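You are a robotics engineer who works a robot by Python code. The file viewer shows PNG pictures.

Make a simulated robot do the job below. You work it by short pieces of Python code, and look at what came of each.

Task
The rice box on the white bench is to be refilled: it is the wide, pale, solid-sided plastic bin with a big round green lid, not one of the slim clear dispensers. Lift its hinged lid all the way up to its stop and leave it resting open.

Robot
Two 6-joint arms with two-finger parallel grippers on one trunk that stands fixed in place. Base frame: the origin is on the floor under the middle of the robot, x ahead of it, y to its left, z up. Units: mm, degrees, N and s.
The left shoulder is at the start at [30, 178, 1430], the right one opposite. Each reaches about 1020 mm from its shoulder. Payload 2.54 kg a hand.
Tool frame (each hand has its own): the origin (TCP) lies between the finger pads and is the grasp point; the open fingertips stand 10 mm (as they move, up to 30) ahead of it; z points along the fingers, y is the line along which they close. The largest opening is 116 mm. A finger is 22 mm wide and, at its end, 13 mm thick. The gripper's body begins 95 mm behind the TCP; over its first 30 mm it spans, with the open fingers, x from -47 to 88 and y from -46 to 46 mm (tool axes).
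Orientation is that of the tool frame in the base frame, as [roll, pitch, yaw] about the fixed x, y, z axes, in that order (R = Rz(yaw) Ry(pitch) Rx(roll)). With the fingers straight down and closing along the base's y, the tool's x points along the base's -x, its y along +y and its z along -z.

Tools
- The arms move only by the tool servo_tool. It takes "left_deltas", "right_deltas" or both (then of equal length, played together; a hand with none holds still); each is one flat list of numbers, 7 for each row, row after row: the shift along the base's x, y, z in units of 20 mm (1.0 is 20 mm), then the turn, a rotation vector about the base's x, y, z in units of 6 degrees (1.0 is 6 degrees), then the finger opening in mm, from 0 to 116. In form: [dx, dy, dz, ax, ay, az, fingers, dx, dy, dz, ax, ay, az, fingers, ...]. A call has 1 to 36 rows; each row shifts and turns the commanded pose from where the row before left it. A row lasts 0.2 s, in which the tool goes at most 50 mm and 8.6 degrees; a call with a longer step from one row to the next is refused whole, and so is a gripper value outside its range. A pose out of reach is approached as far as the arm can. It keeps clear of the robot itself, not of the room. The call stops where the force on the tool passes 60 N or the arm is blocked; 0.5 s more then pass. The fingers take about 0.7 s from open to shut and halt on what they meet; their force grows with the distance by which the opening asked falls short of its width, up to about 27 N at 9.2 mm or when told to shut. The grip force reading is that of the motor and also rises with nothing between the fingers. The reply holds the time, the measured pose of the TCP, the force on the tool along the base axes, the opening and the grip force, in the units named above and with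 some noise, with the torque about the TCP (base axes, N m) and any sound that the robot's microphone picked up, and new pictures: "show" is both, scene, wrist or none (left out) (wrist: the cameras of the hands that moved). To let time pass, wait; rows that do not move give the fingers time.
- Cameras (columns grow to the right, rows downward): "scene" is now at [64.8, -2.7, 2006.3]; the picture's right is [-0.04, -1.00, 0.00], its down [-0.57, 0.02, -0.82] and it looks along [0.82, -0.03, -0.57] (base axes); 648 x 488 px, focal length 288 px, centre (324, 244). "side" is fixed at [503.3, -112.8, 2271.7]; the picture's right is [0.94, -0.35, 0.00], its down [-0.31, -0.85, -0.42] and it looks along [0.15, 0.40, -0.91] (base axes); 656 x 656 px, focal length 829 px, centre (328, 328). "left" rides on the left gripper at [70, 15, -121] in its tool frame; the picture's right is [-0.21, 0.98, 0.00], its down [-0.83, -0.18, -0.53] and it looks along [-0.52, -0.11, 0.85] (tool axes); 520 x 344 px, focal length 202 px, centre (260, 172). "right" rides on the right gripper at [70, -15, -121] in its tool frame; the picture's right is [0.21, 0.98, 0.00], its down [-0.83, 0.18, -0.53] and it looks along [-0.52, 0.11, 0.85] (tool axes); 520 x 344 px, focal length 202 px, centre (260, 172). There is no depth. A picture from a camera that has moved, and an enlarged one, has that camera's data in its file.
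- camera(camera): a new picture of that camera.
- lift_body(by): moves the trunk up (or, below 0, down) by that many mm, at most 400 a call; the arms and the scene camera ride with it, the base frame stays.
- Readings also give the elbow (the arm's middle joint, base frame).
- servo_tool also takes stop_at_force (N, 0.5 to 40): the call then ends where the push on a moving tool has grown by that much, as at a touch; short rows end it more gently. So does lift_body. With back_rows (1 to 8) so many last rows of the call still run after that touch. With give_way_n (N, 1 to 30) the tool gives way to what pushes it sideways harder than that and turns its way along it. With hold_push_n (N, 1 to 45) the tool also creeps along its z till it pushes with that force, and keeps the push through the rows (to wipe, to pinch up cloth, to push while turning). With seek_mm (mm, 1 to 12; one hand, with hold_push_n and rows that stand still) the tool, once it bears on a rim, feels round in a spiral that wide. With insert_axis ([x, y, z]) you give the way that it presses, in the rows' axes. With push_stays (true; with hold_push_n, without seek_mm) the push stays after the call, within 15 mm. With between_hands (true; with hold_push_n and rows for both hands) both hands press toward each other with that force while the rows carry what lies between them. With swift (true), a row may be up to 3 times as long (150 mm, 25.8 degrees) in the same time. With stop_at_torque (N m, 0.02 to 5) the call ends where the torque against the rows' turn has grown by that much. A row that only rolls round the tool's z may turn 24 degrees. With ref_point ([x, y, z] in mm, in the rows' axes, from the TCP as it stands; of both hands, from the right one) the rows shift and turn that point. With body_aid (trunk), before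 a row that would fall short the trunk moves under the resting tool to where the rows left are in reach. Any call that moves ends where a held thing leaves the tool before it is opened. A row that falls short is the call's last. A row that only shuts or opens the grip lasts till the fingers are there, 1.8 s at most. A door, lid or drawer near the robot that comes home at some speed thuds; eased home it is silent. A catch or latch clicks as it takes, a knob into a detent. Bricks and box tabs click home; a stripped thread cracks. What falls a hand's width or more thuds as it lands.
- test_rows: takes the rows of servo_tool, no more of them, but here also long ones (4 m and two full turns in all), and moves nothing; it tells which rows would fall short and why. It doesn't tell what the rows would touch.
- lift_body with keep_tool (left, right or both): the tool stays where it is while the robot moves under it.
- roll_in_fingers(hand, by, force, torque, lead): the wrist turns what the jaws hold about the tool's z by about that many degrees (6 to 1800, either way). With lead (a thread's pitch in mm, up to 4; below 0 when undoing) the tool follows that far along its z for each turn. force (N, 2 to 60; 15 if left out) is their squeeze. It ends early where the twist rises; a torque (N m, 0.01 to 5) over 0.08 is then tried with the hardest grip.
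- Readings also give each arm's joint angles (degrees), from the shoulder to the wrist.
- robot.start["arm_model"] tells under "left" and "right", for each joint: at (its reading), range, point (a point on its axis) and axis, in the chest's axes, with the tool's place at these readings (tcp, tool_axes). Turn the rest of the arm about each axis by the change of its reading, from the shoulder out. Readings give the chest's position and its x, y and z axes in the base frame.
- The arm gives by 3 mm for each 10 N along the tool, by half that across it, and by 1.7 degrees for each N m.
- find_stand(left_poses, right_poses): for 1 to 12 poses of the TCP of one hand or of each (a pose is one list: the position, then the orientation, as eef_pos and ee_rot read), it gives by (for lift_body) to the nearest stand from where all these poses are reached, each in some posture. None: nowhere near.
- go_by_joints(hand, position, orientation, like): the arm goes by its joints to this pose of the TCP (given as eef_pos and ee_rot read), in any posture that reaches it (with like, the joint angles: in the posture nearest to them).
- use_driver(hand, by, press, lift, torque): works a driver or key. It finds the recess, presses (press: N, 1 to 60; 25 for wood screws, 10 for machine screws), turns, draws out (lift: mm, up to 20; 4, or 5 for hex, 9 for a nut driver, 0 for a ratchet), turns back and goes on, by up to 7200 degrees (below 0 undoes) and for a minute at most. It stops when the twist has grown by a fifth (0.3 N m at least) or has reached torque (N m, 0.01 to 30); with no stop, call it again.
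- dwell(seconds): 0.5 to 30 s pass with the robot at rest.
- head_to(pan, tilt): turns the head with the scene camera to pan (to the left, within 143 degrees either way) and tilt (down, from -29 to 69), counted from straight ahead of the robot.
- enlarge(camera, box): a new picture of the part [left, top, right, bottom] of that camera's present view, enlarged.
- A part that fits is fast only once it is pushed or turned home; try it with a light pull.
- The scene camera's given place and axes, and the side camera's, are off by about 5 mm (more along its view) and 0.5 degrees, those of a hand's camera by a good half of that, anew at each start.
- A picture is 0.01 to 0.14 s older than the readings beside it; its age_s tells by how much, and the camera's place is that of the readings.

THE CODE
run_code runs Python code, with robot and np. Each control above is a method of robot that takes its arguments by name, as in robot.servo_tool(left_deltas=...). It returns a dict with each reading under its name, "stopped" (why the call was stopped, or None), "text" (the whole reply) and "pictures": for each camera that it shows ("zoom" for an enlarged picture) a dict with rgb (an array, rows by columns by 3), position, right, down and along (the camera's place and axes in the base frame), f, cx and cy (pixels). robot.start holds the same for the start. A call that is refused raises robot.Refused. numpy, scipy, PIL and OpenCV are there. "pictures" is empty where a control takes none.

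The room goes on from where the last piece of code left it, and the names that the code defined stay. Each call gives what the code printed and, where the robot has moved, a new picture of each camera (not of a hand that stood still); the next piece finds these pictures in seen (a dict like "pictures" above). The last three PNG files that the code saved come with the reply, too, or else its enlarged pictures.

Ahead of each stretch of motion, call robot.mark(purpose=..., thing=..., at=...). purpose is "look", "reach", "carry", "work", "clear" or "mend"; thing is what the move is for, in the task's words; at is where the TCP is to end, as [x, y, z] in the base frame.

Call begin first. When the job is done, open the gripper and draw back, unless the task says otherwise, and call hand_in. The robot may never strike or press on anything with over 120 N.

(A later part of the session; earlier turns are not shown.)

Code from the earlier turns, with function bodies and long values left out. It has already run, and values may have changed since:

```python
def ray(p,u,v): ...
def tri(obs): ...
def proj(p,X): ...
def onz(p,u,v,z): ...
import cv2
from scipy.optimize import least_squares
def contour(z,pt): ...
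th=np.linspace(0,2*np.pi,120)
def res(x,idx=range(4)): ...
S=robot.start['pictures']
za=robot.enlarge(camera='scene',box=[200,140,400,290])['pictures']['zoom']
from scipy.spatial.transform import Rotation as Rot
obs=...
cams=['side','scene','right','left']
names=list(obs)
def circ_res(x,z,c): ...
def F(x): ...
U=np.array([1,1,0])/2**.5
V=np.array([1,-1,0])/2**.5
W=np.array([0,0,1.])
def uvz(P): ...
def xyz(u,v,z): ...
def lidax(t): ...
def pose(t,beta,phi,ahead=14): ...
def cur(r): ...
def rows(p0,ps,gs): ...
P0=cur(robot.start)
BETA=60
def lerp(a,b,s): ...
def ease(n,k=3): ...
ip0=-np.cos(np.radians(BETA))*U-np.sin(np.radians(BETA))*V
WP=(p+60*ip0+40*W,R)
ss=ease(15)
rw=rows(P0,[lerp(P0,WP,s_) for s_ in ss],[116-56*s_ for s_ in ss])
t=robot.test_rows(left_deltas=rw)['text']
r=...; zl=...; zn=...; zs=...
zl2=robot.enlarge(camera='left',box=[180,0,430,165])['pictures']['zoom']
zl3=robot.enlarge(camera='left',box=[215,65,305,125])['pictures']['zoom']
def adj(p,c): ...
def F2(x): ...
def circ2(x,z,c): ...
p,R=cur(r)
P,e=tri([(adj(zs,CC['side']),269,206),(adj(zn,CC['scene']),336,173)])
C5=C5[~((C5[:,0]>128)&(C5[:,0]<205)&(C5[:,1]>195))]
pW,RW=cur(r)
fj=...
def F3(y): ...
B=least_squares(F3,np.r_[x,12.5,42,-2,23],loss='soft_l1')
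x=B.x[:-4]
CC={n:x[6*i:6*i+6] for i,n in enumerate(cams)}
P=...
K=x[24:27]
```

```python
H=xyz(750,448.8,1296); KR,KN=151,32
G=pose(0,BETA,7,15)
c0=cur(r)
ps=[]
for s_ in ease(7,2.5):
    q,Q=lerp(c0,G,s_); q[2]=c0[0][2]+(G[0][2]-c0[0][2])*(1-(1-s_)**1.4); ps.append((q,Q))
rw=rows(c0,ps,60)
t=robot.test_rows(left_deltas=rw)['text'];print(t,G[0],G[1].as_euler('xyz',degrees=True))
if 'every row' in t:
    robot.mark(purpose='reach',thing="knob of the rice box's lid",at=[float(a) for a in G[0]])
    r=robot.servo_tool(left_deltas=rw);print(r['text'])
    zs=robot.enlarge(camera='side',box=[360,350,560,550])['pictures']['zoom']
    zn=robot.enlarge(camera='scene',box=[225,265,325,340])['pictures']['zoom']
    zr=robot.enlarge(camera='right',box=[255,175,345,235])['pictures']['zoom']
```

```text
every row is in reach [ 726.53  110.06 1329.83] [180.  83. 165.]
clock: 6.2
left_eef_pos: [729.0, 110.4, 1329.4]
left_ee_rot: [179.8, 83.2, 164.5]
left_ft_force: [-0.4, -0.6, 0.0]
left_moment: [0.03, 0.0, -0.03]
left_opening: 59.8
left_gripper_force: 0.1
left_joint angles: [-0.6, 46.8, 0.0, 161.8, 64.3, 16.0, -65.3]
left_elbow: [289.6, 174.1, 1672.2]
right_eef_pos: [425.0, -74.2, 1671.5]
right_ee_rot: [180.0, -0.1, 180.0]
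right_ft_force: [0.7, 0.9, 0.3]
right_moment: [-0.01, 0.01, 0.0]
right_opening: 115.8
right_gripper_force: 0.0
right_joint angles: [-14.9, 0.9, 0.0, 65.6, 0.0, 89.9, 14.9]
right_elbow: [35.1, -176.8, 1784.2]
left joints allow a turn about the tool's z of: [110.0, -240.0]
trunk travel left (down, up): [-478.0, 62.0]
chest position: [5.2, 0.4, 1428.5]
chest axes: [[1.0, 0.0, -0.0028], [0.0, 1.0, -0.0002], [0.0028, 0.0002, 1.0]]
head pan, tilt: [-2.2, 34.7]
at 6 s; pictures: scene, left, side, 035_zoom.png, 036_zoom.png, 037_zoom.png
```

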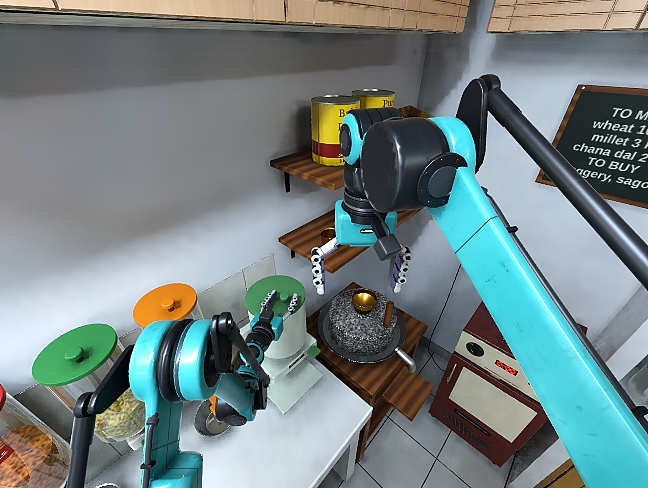

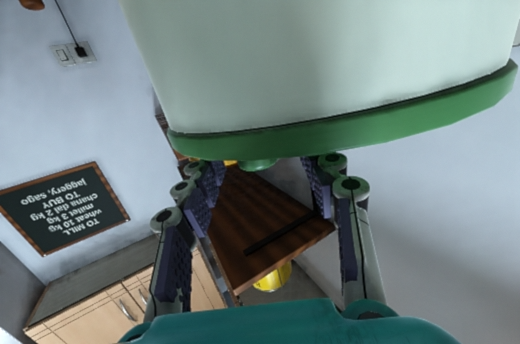

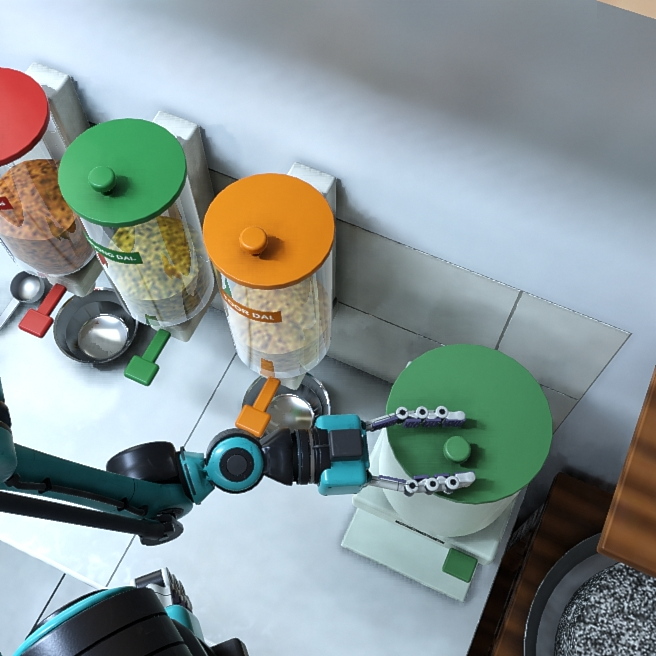

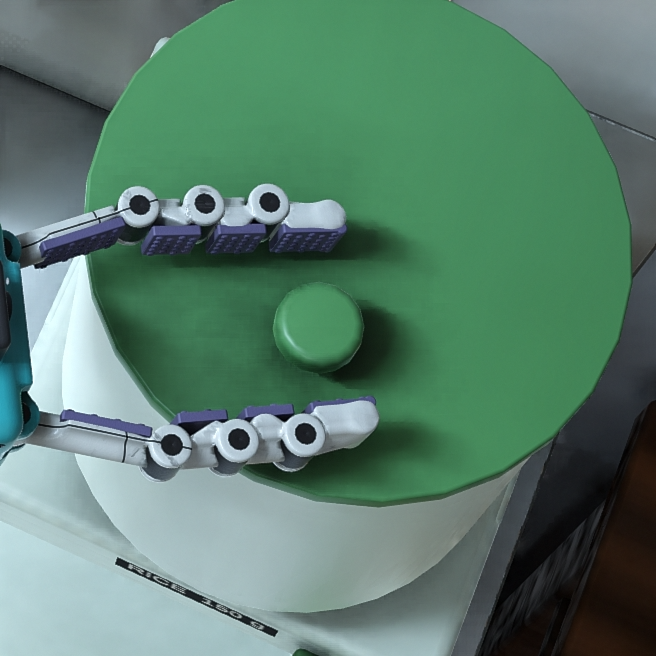

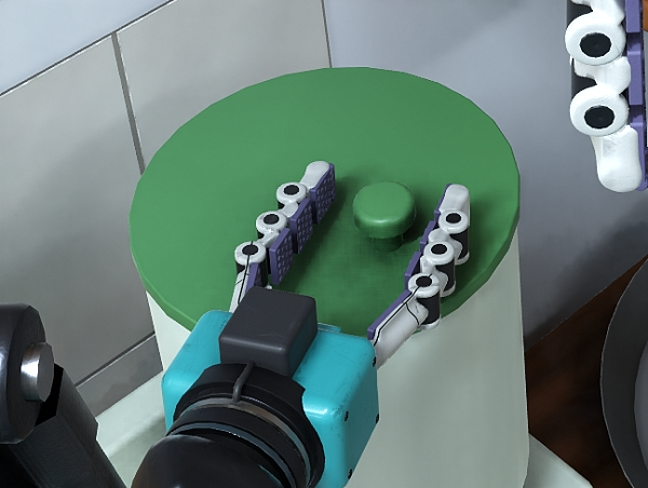

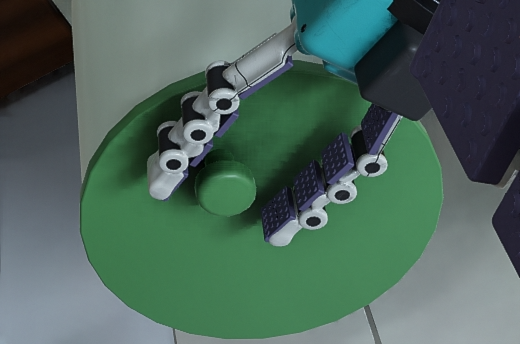

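```python
r=robot.servo_tool(left_deltas=[0,0,0,0,0,0,25]);print(r['text'])
zs=robot.enlarge(camera='side',box=[360,350,560,550])['pictures']['zoom']
zn=robot.enlarge(camera='scene',box=[225,265,325,340])['pictures']['zoom']
```

```text
clock: 6.9
left_eef_pos: [728.5, 110.0, 1329.5]
left_ee_rot: [178.9, 83.4, 163.9]
left_ft_force: [-0.4, -0.7, 3.1]
left_mean force: [0.11, 0.01, 0.97]
left_moment: [0.0, 0.03, 0.02]
left_opening: 31.0
left_gripper_force: 14.4
left_joint angles: [-0.6, 47.1, 0.0, 162.1, 65.7, 15.8, -66.6]
left_elbow: [290.5, 172.2, 1673.4]
right_eef_pos: [424.5, -74.4, 1671.6]
right_ee_rot: [180.0, -0.1, 180.0]
right_ft_force: [1.6, -0.6, -0.7]
right_mean force: [-0.15, 0.04, 0.24]
right_moment: [-0.03, 0.01, 0.02]
right_opening: 115.8
right_gripper_force: 0.0
right_joint angles: [-14.9, 1.0, 0.0, 65.6, 0.0, 90.0, 14.9]
right_elbow: [35.1, -176.8, 1784.2]
left joints allow a turn about the tool's z of: [110.0, -240.0]
trunk travel left (down, up): [-478.0, 62.0]
chest position: [2.9, 0.6, 1429.4]
chest axes: [[1.0, 0.0, -0.0023], [0.0, 1.0, -0.0001], [0.0023, 0.0001, 1.0]]
head pan, tilt: [-2.2, 34.7]
at 7 s; pictures: scene, left, side, 040_zoom.png, 041_zoom.png
```

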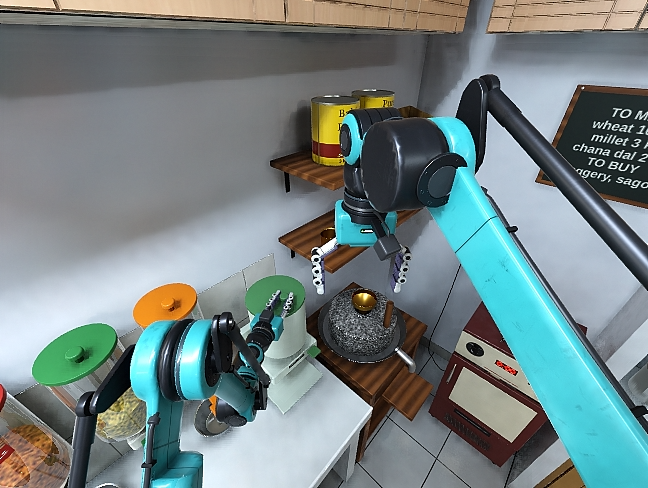

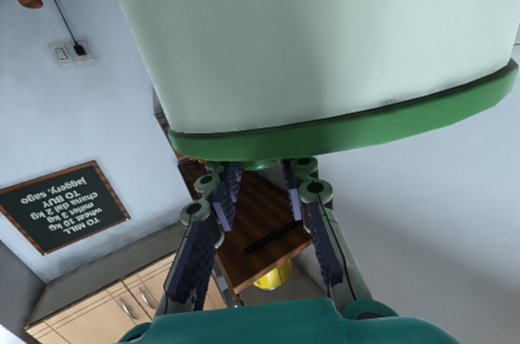

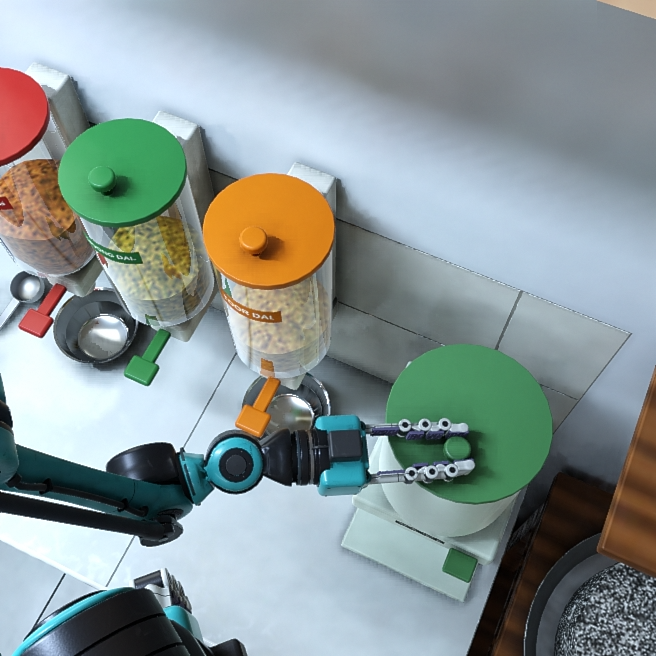

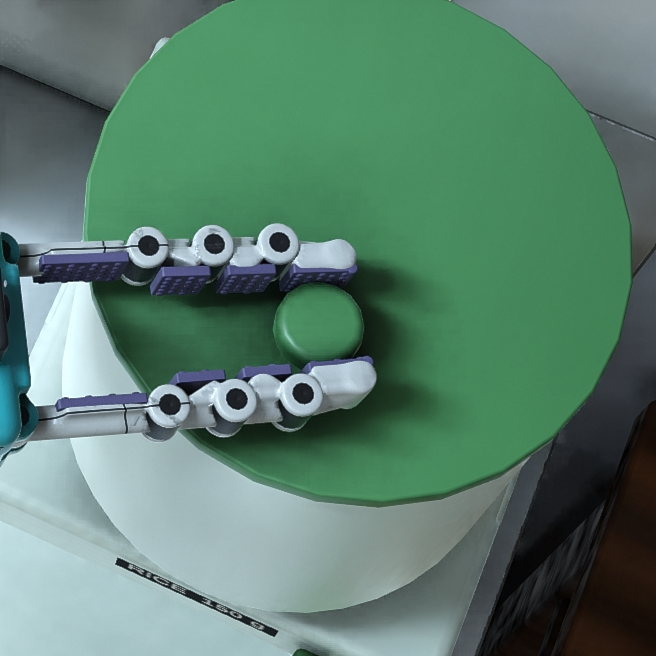

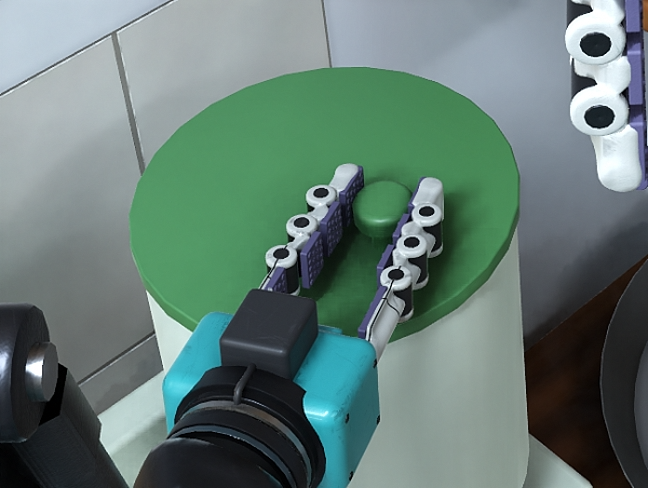

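```python
AH=13
def phi(t):return 7-14*t/95
def arc(t):return pose(t,BETA,phi(t),AH)
ts=45*ease(12,2)
rw=rows(arc(0),[arc(t) for t in ts],25)
t=robot.test_rows(left_deltas=rw)['text'];print(t,arc(45)[0],arc(45)[1].as_euler('xyz',degrees=True))
def brief(r):
    for k in('stopped','clock','left_eef_pos','left_ee_rot','left_ft_force','left_mean force','left_moment','left_opening','left_gripper_force','left_joint angles','left_elbow'):
        if k in r:print(k,r[k])
    print([l for l in r['text'].split('\n') if not l.startswith(('left','right','chest','head','trunk','clock'))])
if 'every row' in t:
    robot.mark(purpose='work',thing="hinged lid of the rice box",at=[float(a) for a in arc(95)[0]])
    r=robot.servo_tool(left_deltas=rw,stop_at_force=14);brief(r)
    zs=robot.enlarge(camera='side',box=[330,270,610,550])['pictures']['zoom']
    zn=robot.enlarge(camera='scene',box=[195,225,345,338])['pictures']['zoom']
    zr=robot.enlarge(camera='right',box=[230,175,380,275])['pictures']['zoom']
```

```text
every row is in reach [ 777.01  158.23 1430.06] [-120.32   44.81 -135.45]
stopped None
clock 12.4
left_eef_pos [773.1, 155.8, 1433.5]
left_ee_rot [-119.8, 44.6, -135.2]
left_ft_force [-7.8, -4.7, 6.9]
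left_moment [-0.14, 0.05, -0.1]
left_opening 31.0
left_gripper_force 14.1
left_joint angles [7.3, 31.6, 0.0, 130.1, 53.4, 36.3, -17.8]
left_elbow [215.3, 201.4, 1730.0]
[]
at 12 s; pictures: scene, left, side, 045_zoom.png, 046_zoom.png, 047_zoom.png
```

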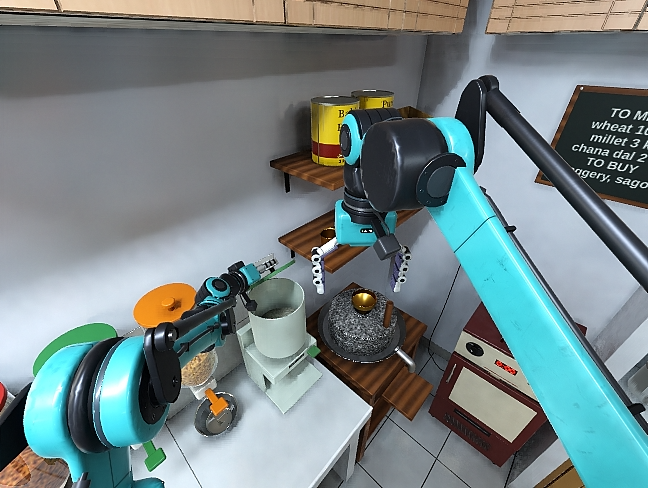

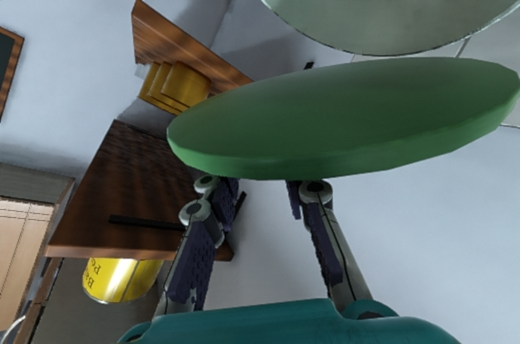

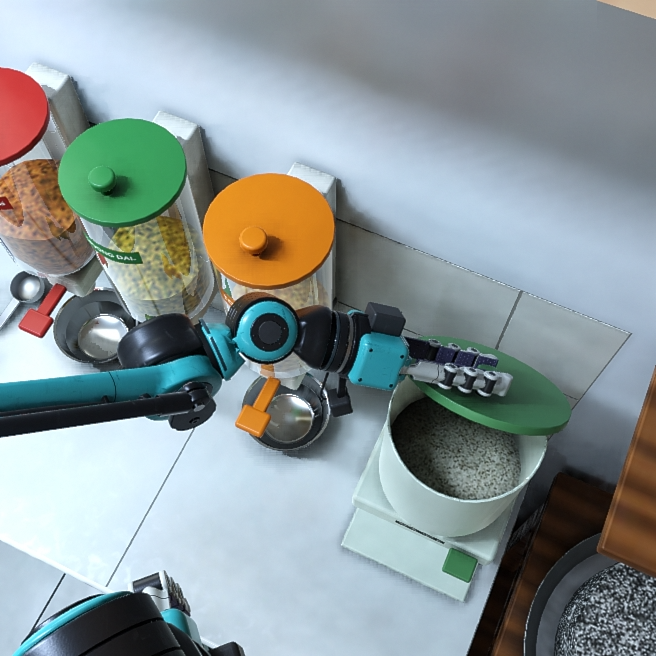

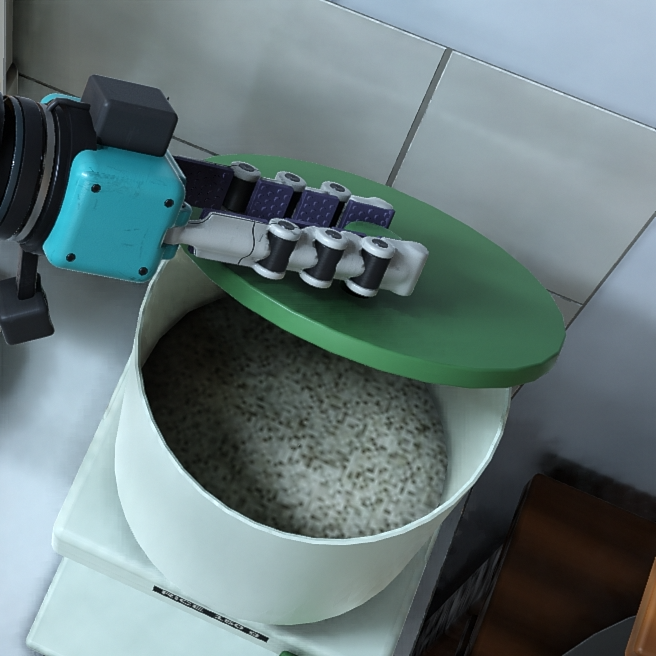

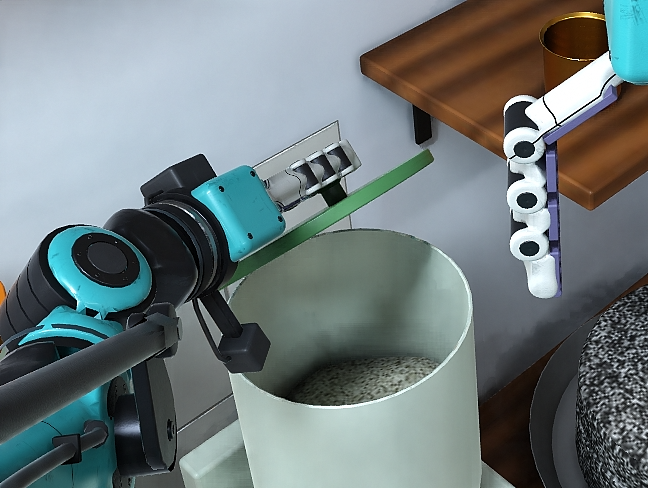

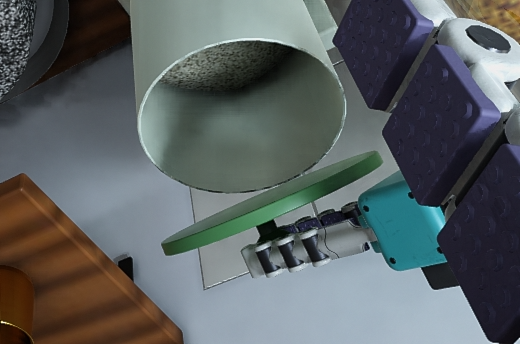

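```python
LC0=x[-5:-2]-np.array([0,0,5.]);LR=x[-2]
def lidpts(cu,cz,t,cv=None):
    er,n=lidax(t);c=xyz(cu,uvz(LC0)[1] if cv is None else cv,cz)
    ring=LR*(np.outer(np.cos(th),er)+np.outer(np.sin(th),V))
    return np.vstack([c+ring+5*n,c+ring-5*n]),c
def lidres(y,views):
    P,c=lidpts(*y);out=[]
    for cam,z,pts,w in views:
        q=adj(z,CC[cam]);h=cv2.convexHull(proj(q,P).astype(np.float32));s_=((c-q['position'])@q['along'])/q['f']
        out+=[w*s_*cv2.pointPolygonTest(h,(float(a),float(b)),True) for a,b in pts]
    return np.array(out)
v45=[('side',zs,[(230,156),(300,161),(400,189),(470,224),(530,270),(565,330),(550,370),(500,387),(440,383),(370,367),(290,332),(230,293)],1),
('scene',zn,[(428,148),(434,159),(400,166),(360,188),(400,180),(350,212),(300,226),(280,256)],1),
('right',zr,[(161,243),(166,255),(200,246),(240,231),(300,205),(350,183),(382,162),(376,151),(340,159),(300,175),(230,207),(190,226)],1),
('left',seen['left'],[(167,132),(190,104),(240,81),(300,69),(370,60),(440,57),(500,64),(470,141),(400,166),(330,178),(250,181),(195,169)],1)]
f=least_squares(lidres,[680,1372,45],args=(v45,),diff_step=[1e-4,1e-4,1e-3]);print(f.x,np.std(f.fun),f.fun)
def hinge(cu,cz,t):
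    a=np.radians(t);Rm=np.array([[np.cos(a),np.sin(a)],[-np.sin(a),np.cos(a)]])
    c0=uvz(LC0)[[0,2]]
    return np.linalg.solve(np.eye(2)-Rm,np.array([cu,cz])-Rm@c0)
print('hinge',hinge(*f.x),uvz(LC0))
for k in range(4):
    g=least_squares(lidres,f.x,args=([v for i,v in enumerate(v45) if i!=k],),diff_step=[1e-4,1e-4,1e-3]);print(g.x,hinge(*g.x))
p,R=cur(r);print('grip pt',uvz(p+R.apply([0,0,13])))
print(uvz(np.array([728.5,110,1329.5])+Rot.from_euler('xyz',[178.9,83.4,163.9],degrees=True).apply([0,0,13])))
```

```text
[ 673.52 1371.63   44.38] 1.1430723588985083 [-0.01 -0.55 -2.01 -2.08 -1.39 -0.66 -1.17  0.03  0.43 -0.26  0.39  1.25
 -0.76 -0.21  0.87 -0.26  1.6   0.85  1.13 -0.37  0.   -0.4   0.13  0.24
  0.87 -0.43 -0.01  0.22 -1.52 -1.11  0.5   0.59  0.08 -2.52 -4.26 -1.71
 -0.15  0.55  0.85  1.91  0.5  -0.03 -1.2  -0.61]
hinge [ 751.55 1305.11] [ 649.26  448.69 1298.08]
[ 672.73 1371.89   44.52] [ 751.16 1306.31]
[ 673.55 1371.61   44.28] [ 751.77 1305.  ]
[ 673.59 1371.67   44.35] [ 751.71 1305.03]
[ 674.13 1371.25   44.37] [ 751.42 1304.17]
grip pt [ 661.33  447.79 1428.9 ]
[ 599.37  448.53 1328.01]
at 12 s; pictures: none, as the robot has not moved
```

```python
old=arc(45)
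H=xyz(751.5,448.6,1304.3); KR,KN=152.1,23.7
def phi(t):return float(np.interp(t,[44.4,85,97],[0.8,-6,-7.5]))
ts=44.4+(86-44.4)*ease(11,2)
rw=rows(old,[arc(t) for t in ts],25)
t=robot.test_rows(left_deltas=rw+rows(arc(86),[arc(92),arc(98)],25))['text'];print(t,arc(86)[0],arc(86)[1].as_euler('xyz',degrees=True))
if 'every row' in t:
    robot.mark(purpose='work',thing="hinged lid of the rice box",at=[float(a) for a in arc(97)[0]])
    r=robot.servo_tool(left_deltas=rw,stop_at_force=16);brief(r)
    zs=robot.enlarge(camera='side',box=[260,130,620,490])['pictures']['zoom']
    zn=robot.enlarge(camera='scene',box=[140,170,340,320])['pictures']['zoom']
    zr=robot.enlarge(camera='right',box=[260,190,460,322])['pictures']['zoom']
```

```text
every row is in reach [ 848.6   230.02 1464.03] [-119.49    7.04 -129.66]
stopped None
clock 17.6
left_eef_pos [846.6, 229.2, 1465.7]
left_ee_rot [-119.5, 6.9, -129.5]
left_ft_force [-1.8, 0.4, 3.2]
left_moment [-0.12, 0.0, -0.04]
left_opening 31.0
left_gripper_force 14.1
left_joint angles [15.4, 44.8, 0.0, 106.7, 54.3, 56.6, 13.6]
left_elbow [270.4, 243.0, 1679.0]
[]
at 18 s; pictures: scene, left, side, 051_zoom.png, 052_zoom.png, 053_zoom.png
```

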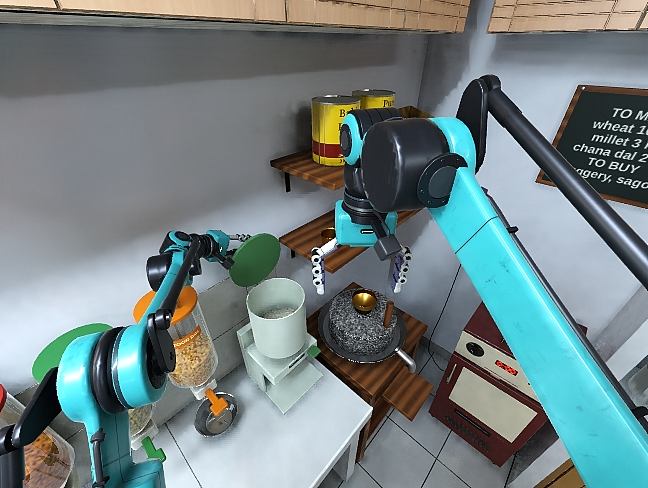

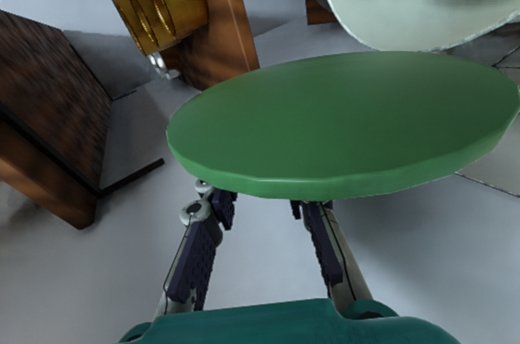

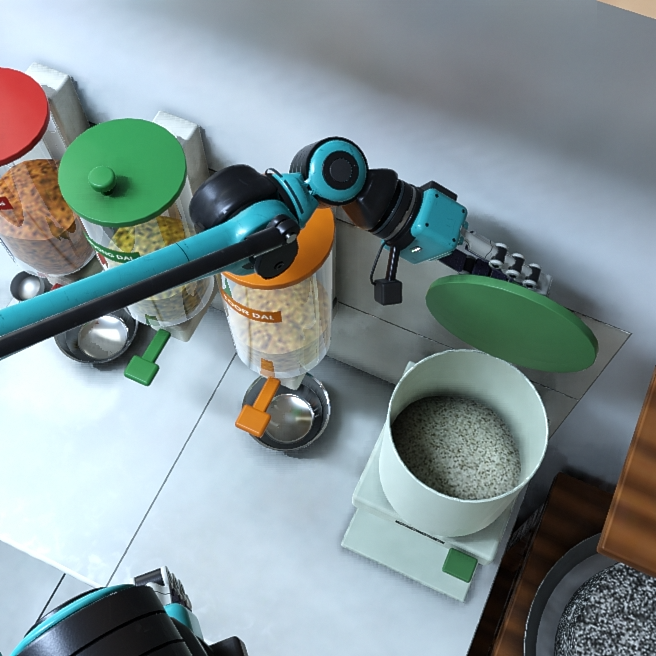

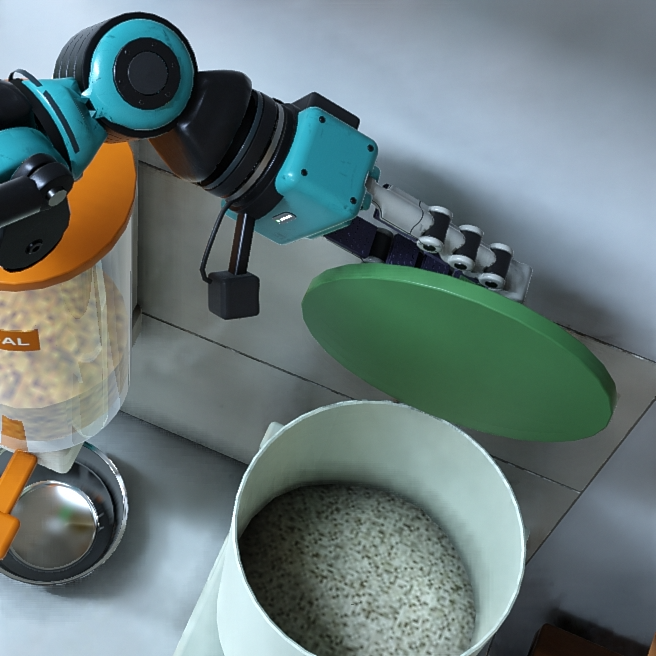

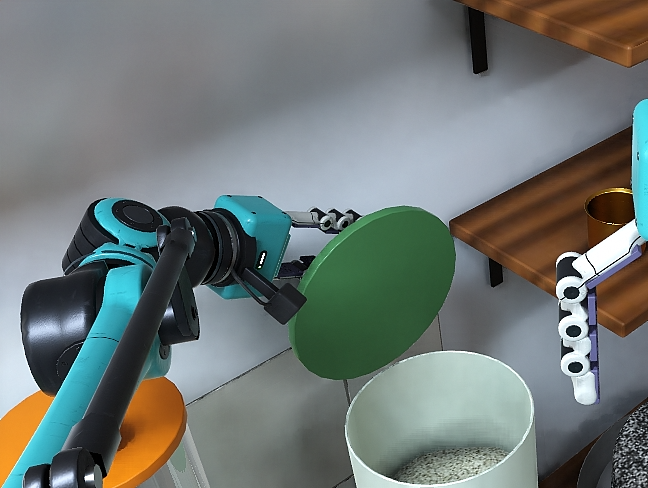

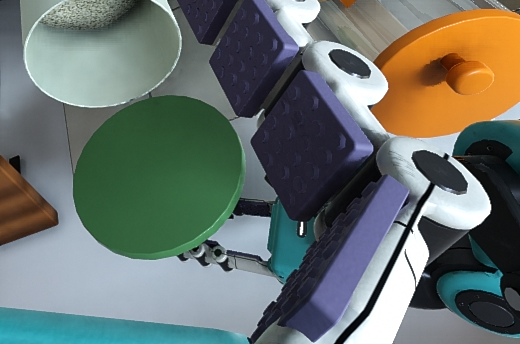

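```python
def sub(c,n=50):return c[np.linspace(0,len(c)-1,n).astype(int)]+.5
v86=[('side',zs,sub(contour(zs,(450,350))),1),('scene',zn,sub(contour(zn,(380,290))),1),('right',zr,sub(contour(zr,(160,180))),1),('left',seen['left'],sub(contour(seen['left'],(330,120))),1)]
f=least_squares(lidres,[740,1406,86],args=(v86,),diff_step=[1e-4,1e-4,1e-3],loss='soft_l1');print(f.x,np.median(abs(f.fun)),hinge(*f.x))
p,R=cur(r);print('grip',uvz(p+R.apply([0,0,13])))
Lc=adj(seen['left'],CC['left'])
for px in[(460,174),(518,197)]:print('tile top',uvz(onz(Lc,*px,1301)))
print('bracket end',[uvz(a) if i==0 else a for i,a in enumerate(tri([(Lc,163,161),(adj(zn,CC['scene']),480,72)]))])
print('upper shelf back',[uvz(a) if i==0 else a for i,a in enumerate(tri([(Lc,81,231),(adj(za,CC['scene']),227,69)]))])
print('box corner',R.inv().apply(tri([(adj(zs,CC['side']),360,118),(adj(zs,CC['side']),360,118.1)])[0]-p) if 0 else [proj(adj(zs,CC['side']),p+R.apply([-47,-18,zz])) for zz in(-103,-138)])
for t,ph in[(86,-6),(95,-7.5),(97,-7.5),(98,-8),(100,-8)]:
    q,Q=pose(t,BETA,ph,AH)
    print(t,[round(uvz(q+Q.apply(a))[0],1) for a in([-47,-18,-103],[-47,-18,-138],[-50,-40,-245],[-12,-30,30])])
```

```text
[ 736.49 1405.89   83.8 ] 0.986054083117922 [ 752.96 1303.37]
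grip [ 762.56  447.76 1459.34]
tile top [ 847.31  375.1  1301.  ]
tile top [ 848.88  337.05 1301.  ]
bracket end [array([ 843.85,  697.72, 1541.43]), [0.9, 0.9]]
upper shelf back [array([ 848.18,  632.44, 1677.87]), [0.7, 0.7]]
box corner [array([370.18, 119.38]), array([322.06,  90.93])]
86 [np.float64(793.8), np.float64(788.9), np.float64(775.7), np.float64(776.9)]
95 [np.float64(826.3), np.float64(823.3), np.float64(818.7), np.float64(804.0)]
97 [np.float64(834.1), np.float64(831.6), np.float64(829.5), np.float64(809.8)]
98 [np.float64(836.9), np.float64(834.4), np.float64(832.7), np.float64(812.8)]
100 [np.float64(844.4), np.float64(842.6), np.float64(843.5), np.float64(818.5)]
at 18 s; pictures: none, as the robot has not moved
```

```python
old=arc(86)
def phi(t):return float(np.interp(t,[86,99.5],[-6.1,-8.7]))
ts=86+13.5*ease(7,2)
rw=rows(old,[arc(t) for t in ts],25)
t=robot.test_rows(left_deltas=rw)['text'];print(t,arc(99.5)[0])
if 'every row' in t:
    robot.mark(purpose='work',thing="hinged lid of the rice box",at=[float(a) for a in arc(99.5)[0]])
    r=robot.servo_tool(left_deltas=rw,stop_at_force=6);brief(r)
    zs=robot.enlarge(camera='side',box=[280,90,650,460])['pictures']['zoom']
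    zn=robot.enlarge(camera='scene',box=[140,170,340,320])['pictures']['zoom']
    zr=robot.enlarge(camera='right',box=[260,190,460,322])['pictures']['zoom']
    p,R=cur(r);print('grip',uvz(p+R.apply([0,0,13])),[round(uvz(p+R.apply(a))[0],1) for a in([-47,-18,-103],[-47,-18,-138],[-50,-40,-245],[-12,-30,30])])
```

```text
every row is in reach [ 874.39  255.71 1457.06]
stopped stopped in row 6 (left hand): the force on the tool changed by as much as was asked; the commanded pose now lies on the row's line, as far along as the tool got
clock 19.4
left_eef_pos [861.2, 245.0, 1462.0]
left_ee_rot [-119.9, 0.1, -127.9]
left_ft_force [2.0, 0.2, 1.4]
left_moment [0.02, -0.05, 0.1]
left_opening 31.0
left_gripper_force 14.4
left_joint angles [16.6, 49.7, 0.0, 102.6, 54.7, 59.6, 19.4]
left_elbow [285.9, 255.3, 1657.1]
["stopped in row 6 (left hand): the force on the tool changed by as much as was asked; the commanded pose now lies on the row's line, as far along as the tool got"]
grip [ 783.61  446.9  1455.52] [np.float64(818.8), np.float64(815.0), np.float64(807.8), np.float64(799.2)]
at 19 s; pictures: scene, left, side, 057_zoom.png, 058_zoom.png, 059_zoom.png
```

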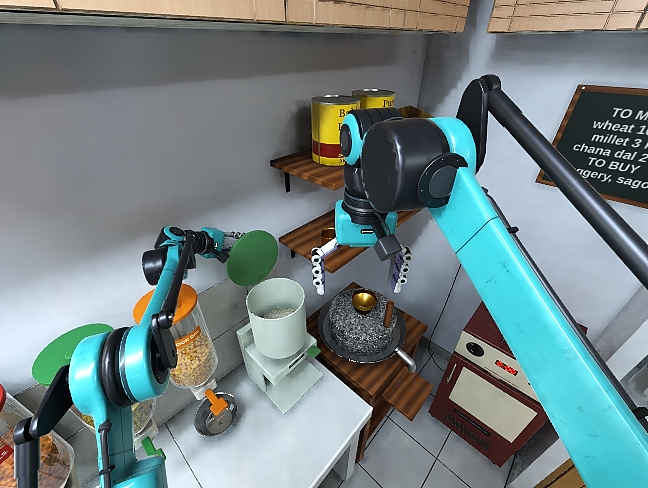

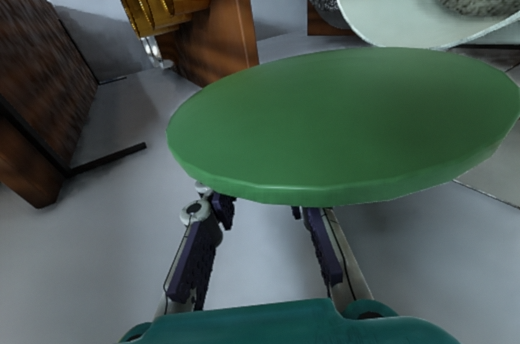

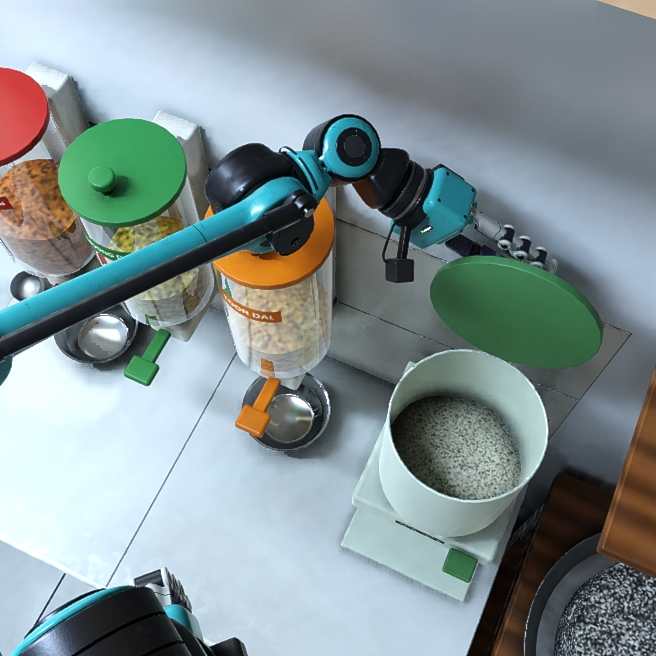

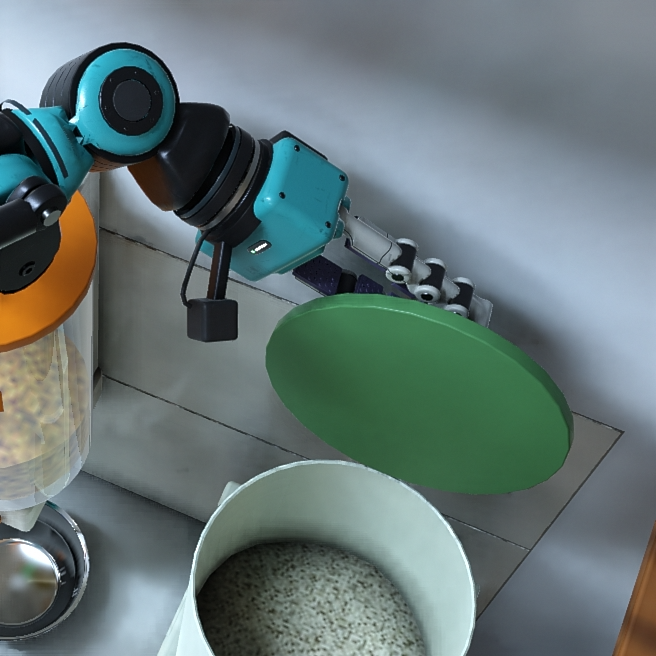

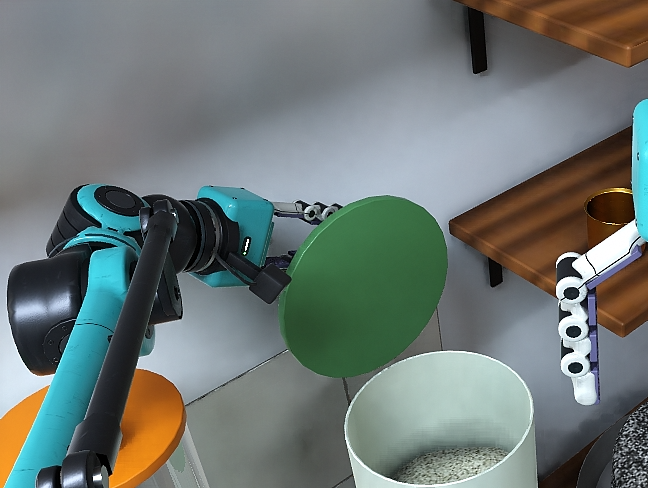

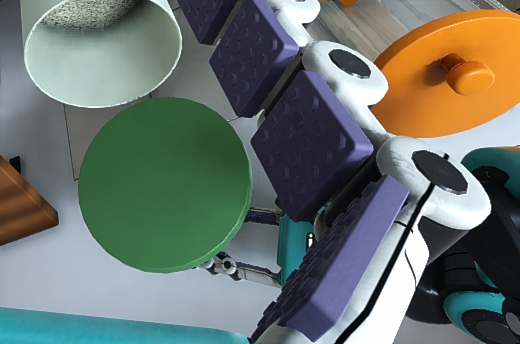

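```python
v93=[('side',zs,sub(contour(zs,(420,390))),1),('scene',zn,sub(contour(zn,(380,290))),1),('right',zr,sub(contour(zr,(160,180))),1),('left',seen['left'],sub(contour(seen['left'],(330,120))),1)]
f=least_squares(lidres,[750,1406,92],args=(v93,),diff_step=[1e-4,1e-4,1e-3],loss='soft_l1');print(f.x,np.median(abs(f.fun)),hinge(*f.x))
print(r['text'])
print('wrist',uvz(p+R.apply([0,0,-245])))
print([(round(t,1),uvz(arc(t)[0])) for t in ts],uvz(p))
a=cv2.cvtColor(S['side']['rgb'],cv2.COLOR_RGB2GRAY).astype(np.float32);b=cv2.cvtColor(seen['side']['rgb'],cv2.COLOR_RGB2GRAY).astype(np.float32)
for nm,(x0,y0,x1,y1) in dict(box=(335,500,500,610),orange=(220,280,340,440)).items():
    print(nm,cv2.phaseCorrelate(a[y0:y1,x0:x1],b[y0:y1,x0:x1]))
zq=robot.enlarge(camera='side',box=[400,150,580,330])['pictures']['zoom']
zq2=robot.enlarge(camera='right',box=[310,245,390,310])['pictures']['zoom']
```

```text
[ 751.31 1406.97   91.87] 1.0026667054583815 [ 752.98 1303.14]
clock: 19.4
left_eef_pos: [861.2, 245.0, 1462.0]
left_ee_rot: [-119.9, 0.1, -127.9]
left_ft_force: [2.0, 0.2, 1.4]
left_moment: [0.02, -0.05, 0.1]
left_opening: 31.0
left_gripper_force: 14.4
left_joint angles: [16.6, 49.7, 0.0, 102.6, 54.7, 59.6, 19.4]
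left_elbow: [285.9, 255.3, 1657.1]
right_eef_pos: [423.8, -73.4, 1670.5]
right_ee_rot: [-179.9, -0.1, 180.0]
right_ft_force: [-1.0, -0.1, 0.3]
right_moment: [0.01, 0.01, 0.01]
right_opening: 115.8
right_gripper_force: 0.1
right_joint angles: [-14.9, 0.8, 0.0, 65.6, 0.0, 90.0, 14.9]
right_elbow: [34.9, -177.0, 1784.7]
left joints allow a turn about the tool's z of: [190.0, -150.0]
trunk travel left (down, up): [-478.0, 62.0]
chest position: [4.1, 0.7, 1429.3]
chest axes: [[1.0, 0.0, -0.0029], [0.0, 1.0, -0.0005], [0.0029, 0.0005, 1.0]]
head pan, tilt: [-2.2, 34.7]
stopped in row 6 (left hand): the force on the tool changed by as much as was asked; the commanded pose now lies on the row's line, as far along as the tool got
wrist [ 755.74  224.98 1584.13]
[(np.float64(87.1), array([ 765.79,  437.41, 1463.78])), (np.float64(89.4), array([ 771.94,  437.42, 1463.09])), (np.float64(91.6), array([ 778.06,  437.43, 1462.16])), (np.float64(93.9), array([ 784.14,  437.44, 1461.  ])), (np.float64(96.1), array([ 790.17,  437.45, 1459.6 ])), (np.float64(98.4), array([ 796.14,  437.46, 1457.97])), (np.float64(99.5), array([ 799.1 ,  437.47, 1457.06]))] [ 782.2   435.72 1462.  ]
box ((-0.04142948709642269, 0.19393675876352745), 0.8634569642278883)
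orange ((-0.01650514461600494, 0.0014662226751767093), 0.9933205837508042)
at 19 s; pictures: 061_zoom.png, 062_zoom.png
```

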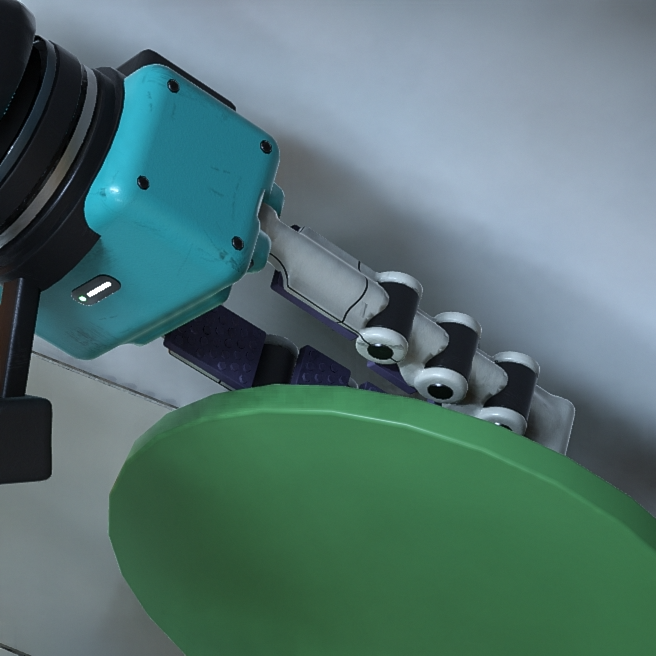

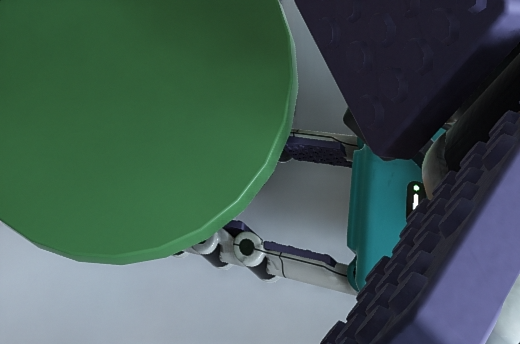

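```python
t0=93.3
ts=t0+0.5*np.arange(1,13)
rw=rows(arc(t0),[arc(t) for t in ts],25)
robot.mark(purpose='work',thing="hinged lid of the rice box",at=[float(a) for a in arc(ts[-1])[0]])
r=robot.servo_tool(left_deltas=rw,stop_at_force=9);brief(r)
def look(seedL=(330,120),useL=True):
    global zs,zn,zr
    zs=robot.enlarge(camera='side',box=[280,90,650,460])['pictures']['zoom']
    zn=robot.enlarge(camera='scene',box=[140,170,340,320])['pictures']['zoom']
    zr=robot.enlarge(camera='right',box=[260,190,460,322])['pictures']['zoom']
    vv=[('side',zs,sub(contour(zs,(420,390))),1),('scene',zn,sub(contour(zn,(370,290))),1),('right',zr,sub(contour(zr,(160,180))),1)]
    if useL:
        l=robot.camera(camera='left')['pictures']['left'];vv.append(('left',l,sub(contour(l,seedL)),1))
    f=least_squares(lidres,[750,1406,92],args=(vv,),diff_step=[1e-4,1e-4,1e-3],loss='soft_l1')
    def one(t):
        er,n=lidax(t[0]);c=uvz(xyz(753,448.7,1303.2)+103.7*er-5.1*n);return lidres([c[0],c[2],t[0]],vv[:1])
    g=least_squares(one,[92.],diff_step=1e-3,loss='soft_l1')
    print('lid',f.x,np.median(abs(f.fun)),'side only',g.x)
look()
p,R=cur(r);print('grip',uvz(p+R.apply([0,0,13])),[round(uvz(p+R.apply(a))[0],1) for a in([-47,-18,-103],[-47,-18,-138],[-50,-40,-245],[-12,-30,30])])
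```

```text
stopped None
clock 22.3
left_eef_pos [870.3, 253.0, 1460.2]
left_ee_rot [-120.9, -5.1, -127.5]
left_ft_force [-7.5, -3.4, 3.4]
left_moment [-0.01, -0.02, -0.17]
left_opening 31.0
left_gripper_force 13.9
left_joint angles [17.4, 54.4, 0.0, 98.5, 55.1, 63.0, 23.7]
left_elbow [303.1, 265.1, 1635.5]
[]
lid [ 759.24 1406.82   94.95] 1.231324263865055 side only [95.28]
grip [ 795.16  447.63 1453.55] [np.float64(836.4), np.float64(834.1), np.float64(833.0), np.float64(812.4)]
at 22 s; pictures: scene, left, side, 064_zoom.png, 065_zoom.png, 066_zoom.png
```

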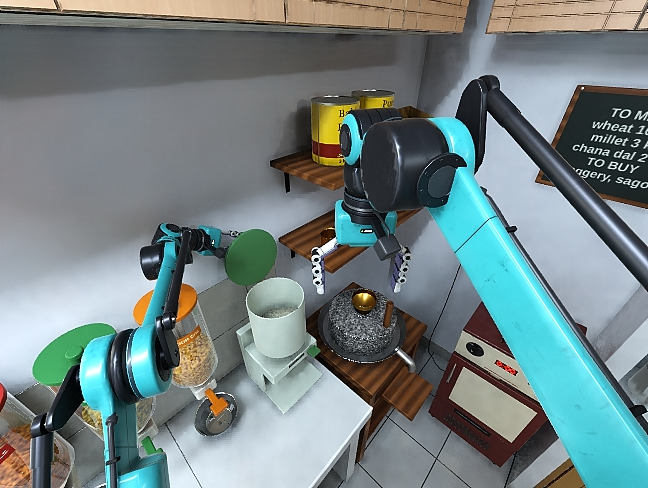

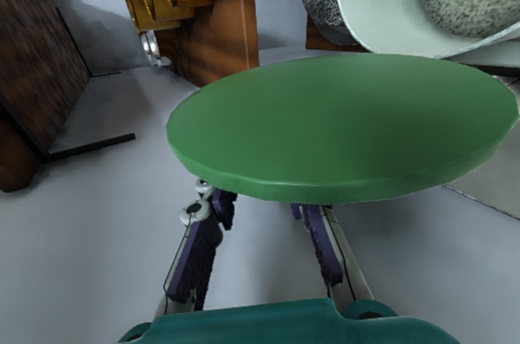

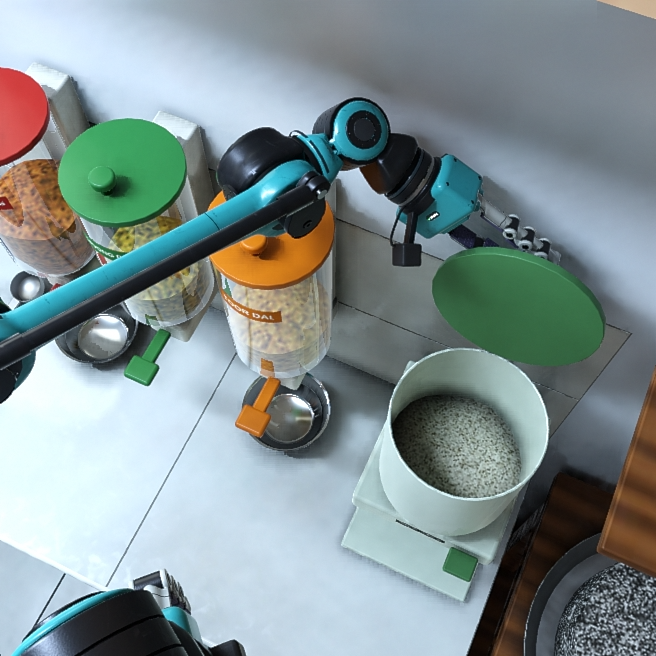

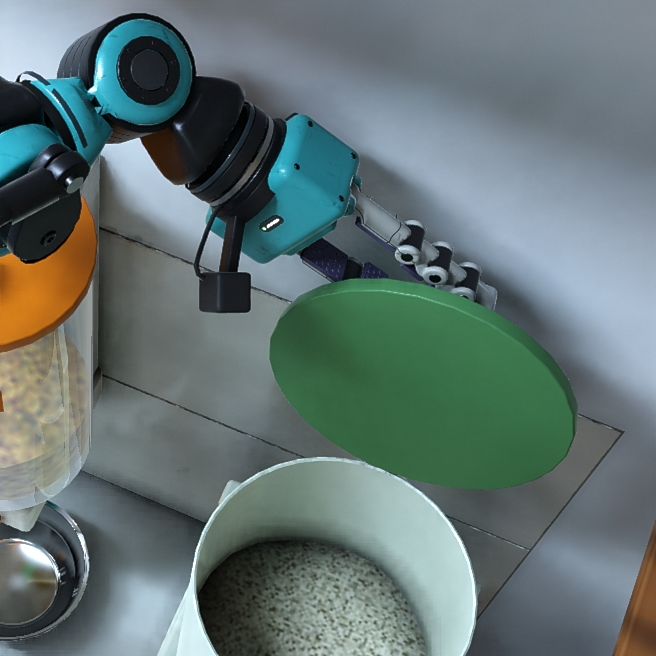

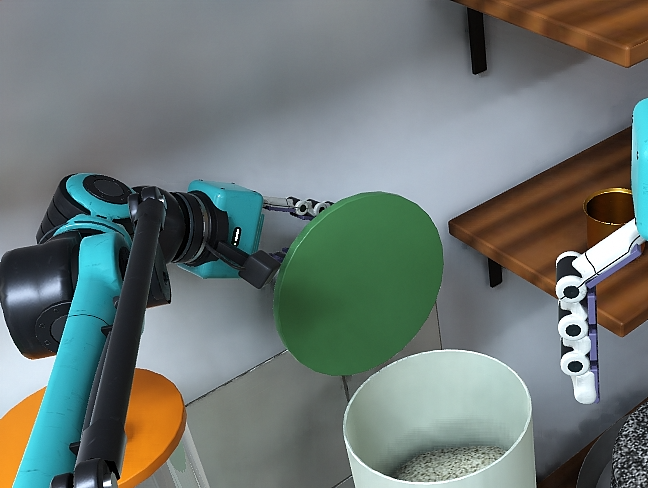

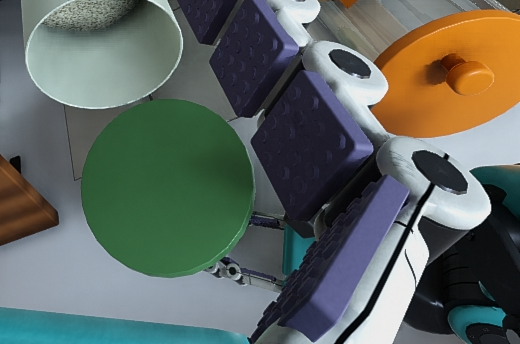

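```python
def shift(a,b,box):
    x0,y0,x1,y1=box
    A=cv2.cvtColor(a,cv2.COLOR_RGB2GRAY).astype(np.float32)[y0:y1,x0:x1];Bm=cv2.cvtColor(b,cv2.COLOR_RGB2GRAY).astype(np.float32)[y0:y1,x0:x1]
    w=np.eye(2,3,dtype=np.float32)
    try:
        c,w=cv2.findTransformECC(A,Bm,w,cv2.MOTION_TRANSLATION,(3,100,1e-6),None,5);return w[:,2],round(c,3)
    except Exception as e:return None
zs93=v93[0][1]
print('rim px',shift(zs93['rgb'],zs['rgb'],(180,500,490,650)),'mm/px',1020/zs['f'])
for nm,bx in dict(button=(435,540,485,590),basecorner=(335,525,375,560),basecorner2=(445,585,475,606)).items():print(nm,shift(S['side']['rgb'],seen['side']['rgb'],bx))
```

```text
rim px (array([ 1.17, -2.14], dtype=float32), 0.997) mm/px 0.6940664126292869
button (array([ 0.39, -0.77], dtype=float32), 0.96)
basecorner (array([-0.06, -0.01], dtype=float32), 0.936)
basecorner2 (array([0.23, 0.18], dtype=float32), 0.944)
at 22 s; pictures: none, as the robot has not moved
```

```python
rw=rows(arc(99.3),[arc(98.7),arc(98.1),arc(97.6),arc(97.6)],[25,25,25,52])
robot.mark(purpose='clear',thing="hinged lid of the rice box",at=[float(a) for a in xyz(630,290,1560)])
r=robot.servo_tool(left_deltas=rw);brief(r)
look()
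print('rim px',shift(zs93['rgb'],zs['rgb'],(180,500,490,650)))
p,R=cur(r);print('grip',uvz(p+R.apply([0,0,13])),[round(uvz(p+R.apply(a))[0],1) for a in([-47,-18,-103],[-47,-18,-138],[-50,-40,-245],[-12,-30,30])])
```

```text
stopped None
clock 24.5
left_eef_pos [867.7, 252.7, 1458.3]
left_ee_rot [-120.7, -3.8, -127.7]
left_ft_force [-0.9, 0.1, -0.3]
left_moment [-0.01, 0.0, 0.0]
left_opening 52.3
left_gripper_force 0.0
left_joint angles [17.3, 52.9, 0.0, 99.9, 55.0, 62.1, 22.4]
left_elbow [298.3, 262.0, 1641.3]
[]
lid [ 757.24 1407.09   94.71] 1.465721695071808 side only [94.29]
rim px (array([ 0.03, -0.02], dtype=float32), 0.999)
grip [ 793.23  446.01 1451.68] [np.float64(833.1), np.float64(830.5), np.float64(828.0), np.float64(810.0)]
at 25 s; pictures: scene, left, side, 070_zoom.png, 071_zoom.png, 072_zoom.png
```

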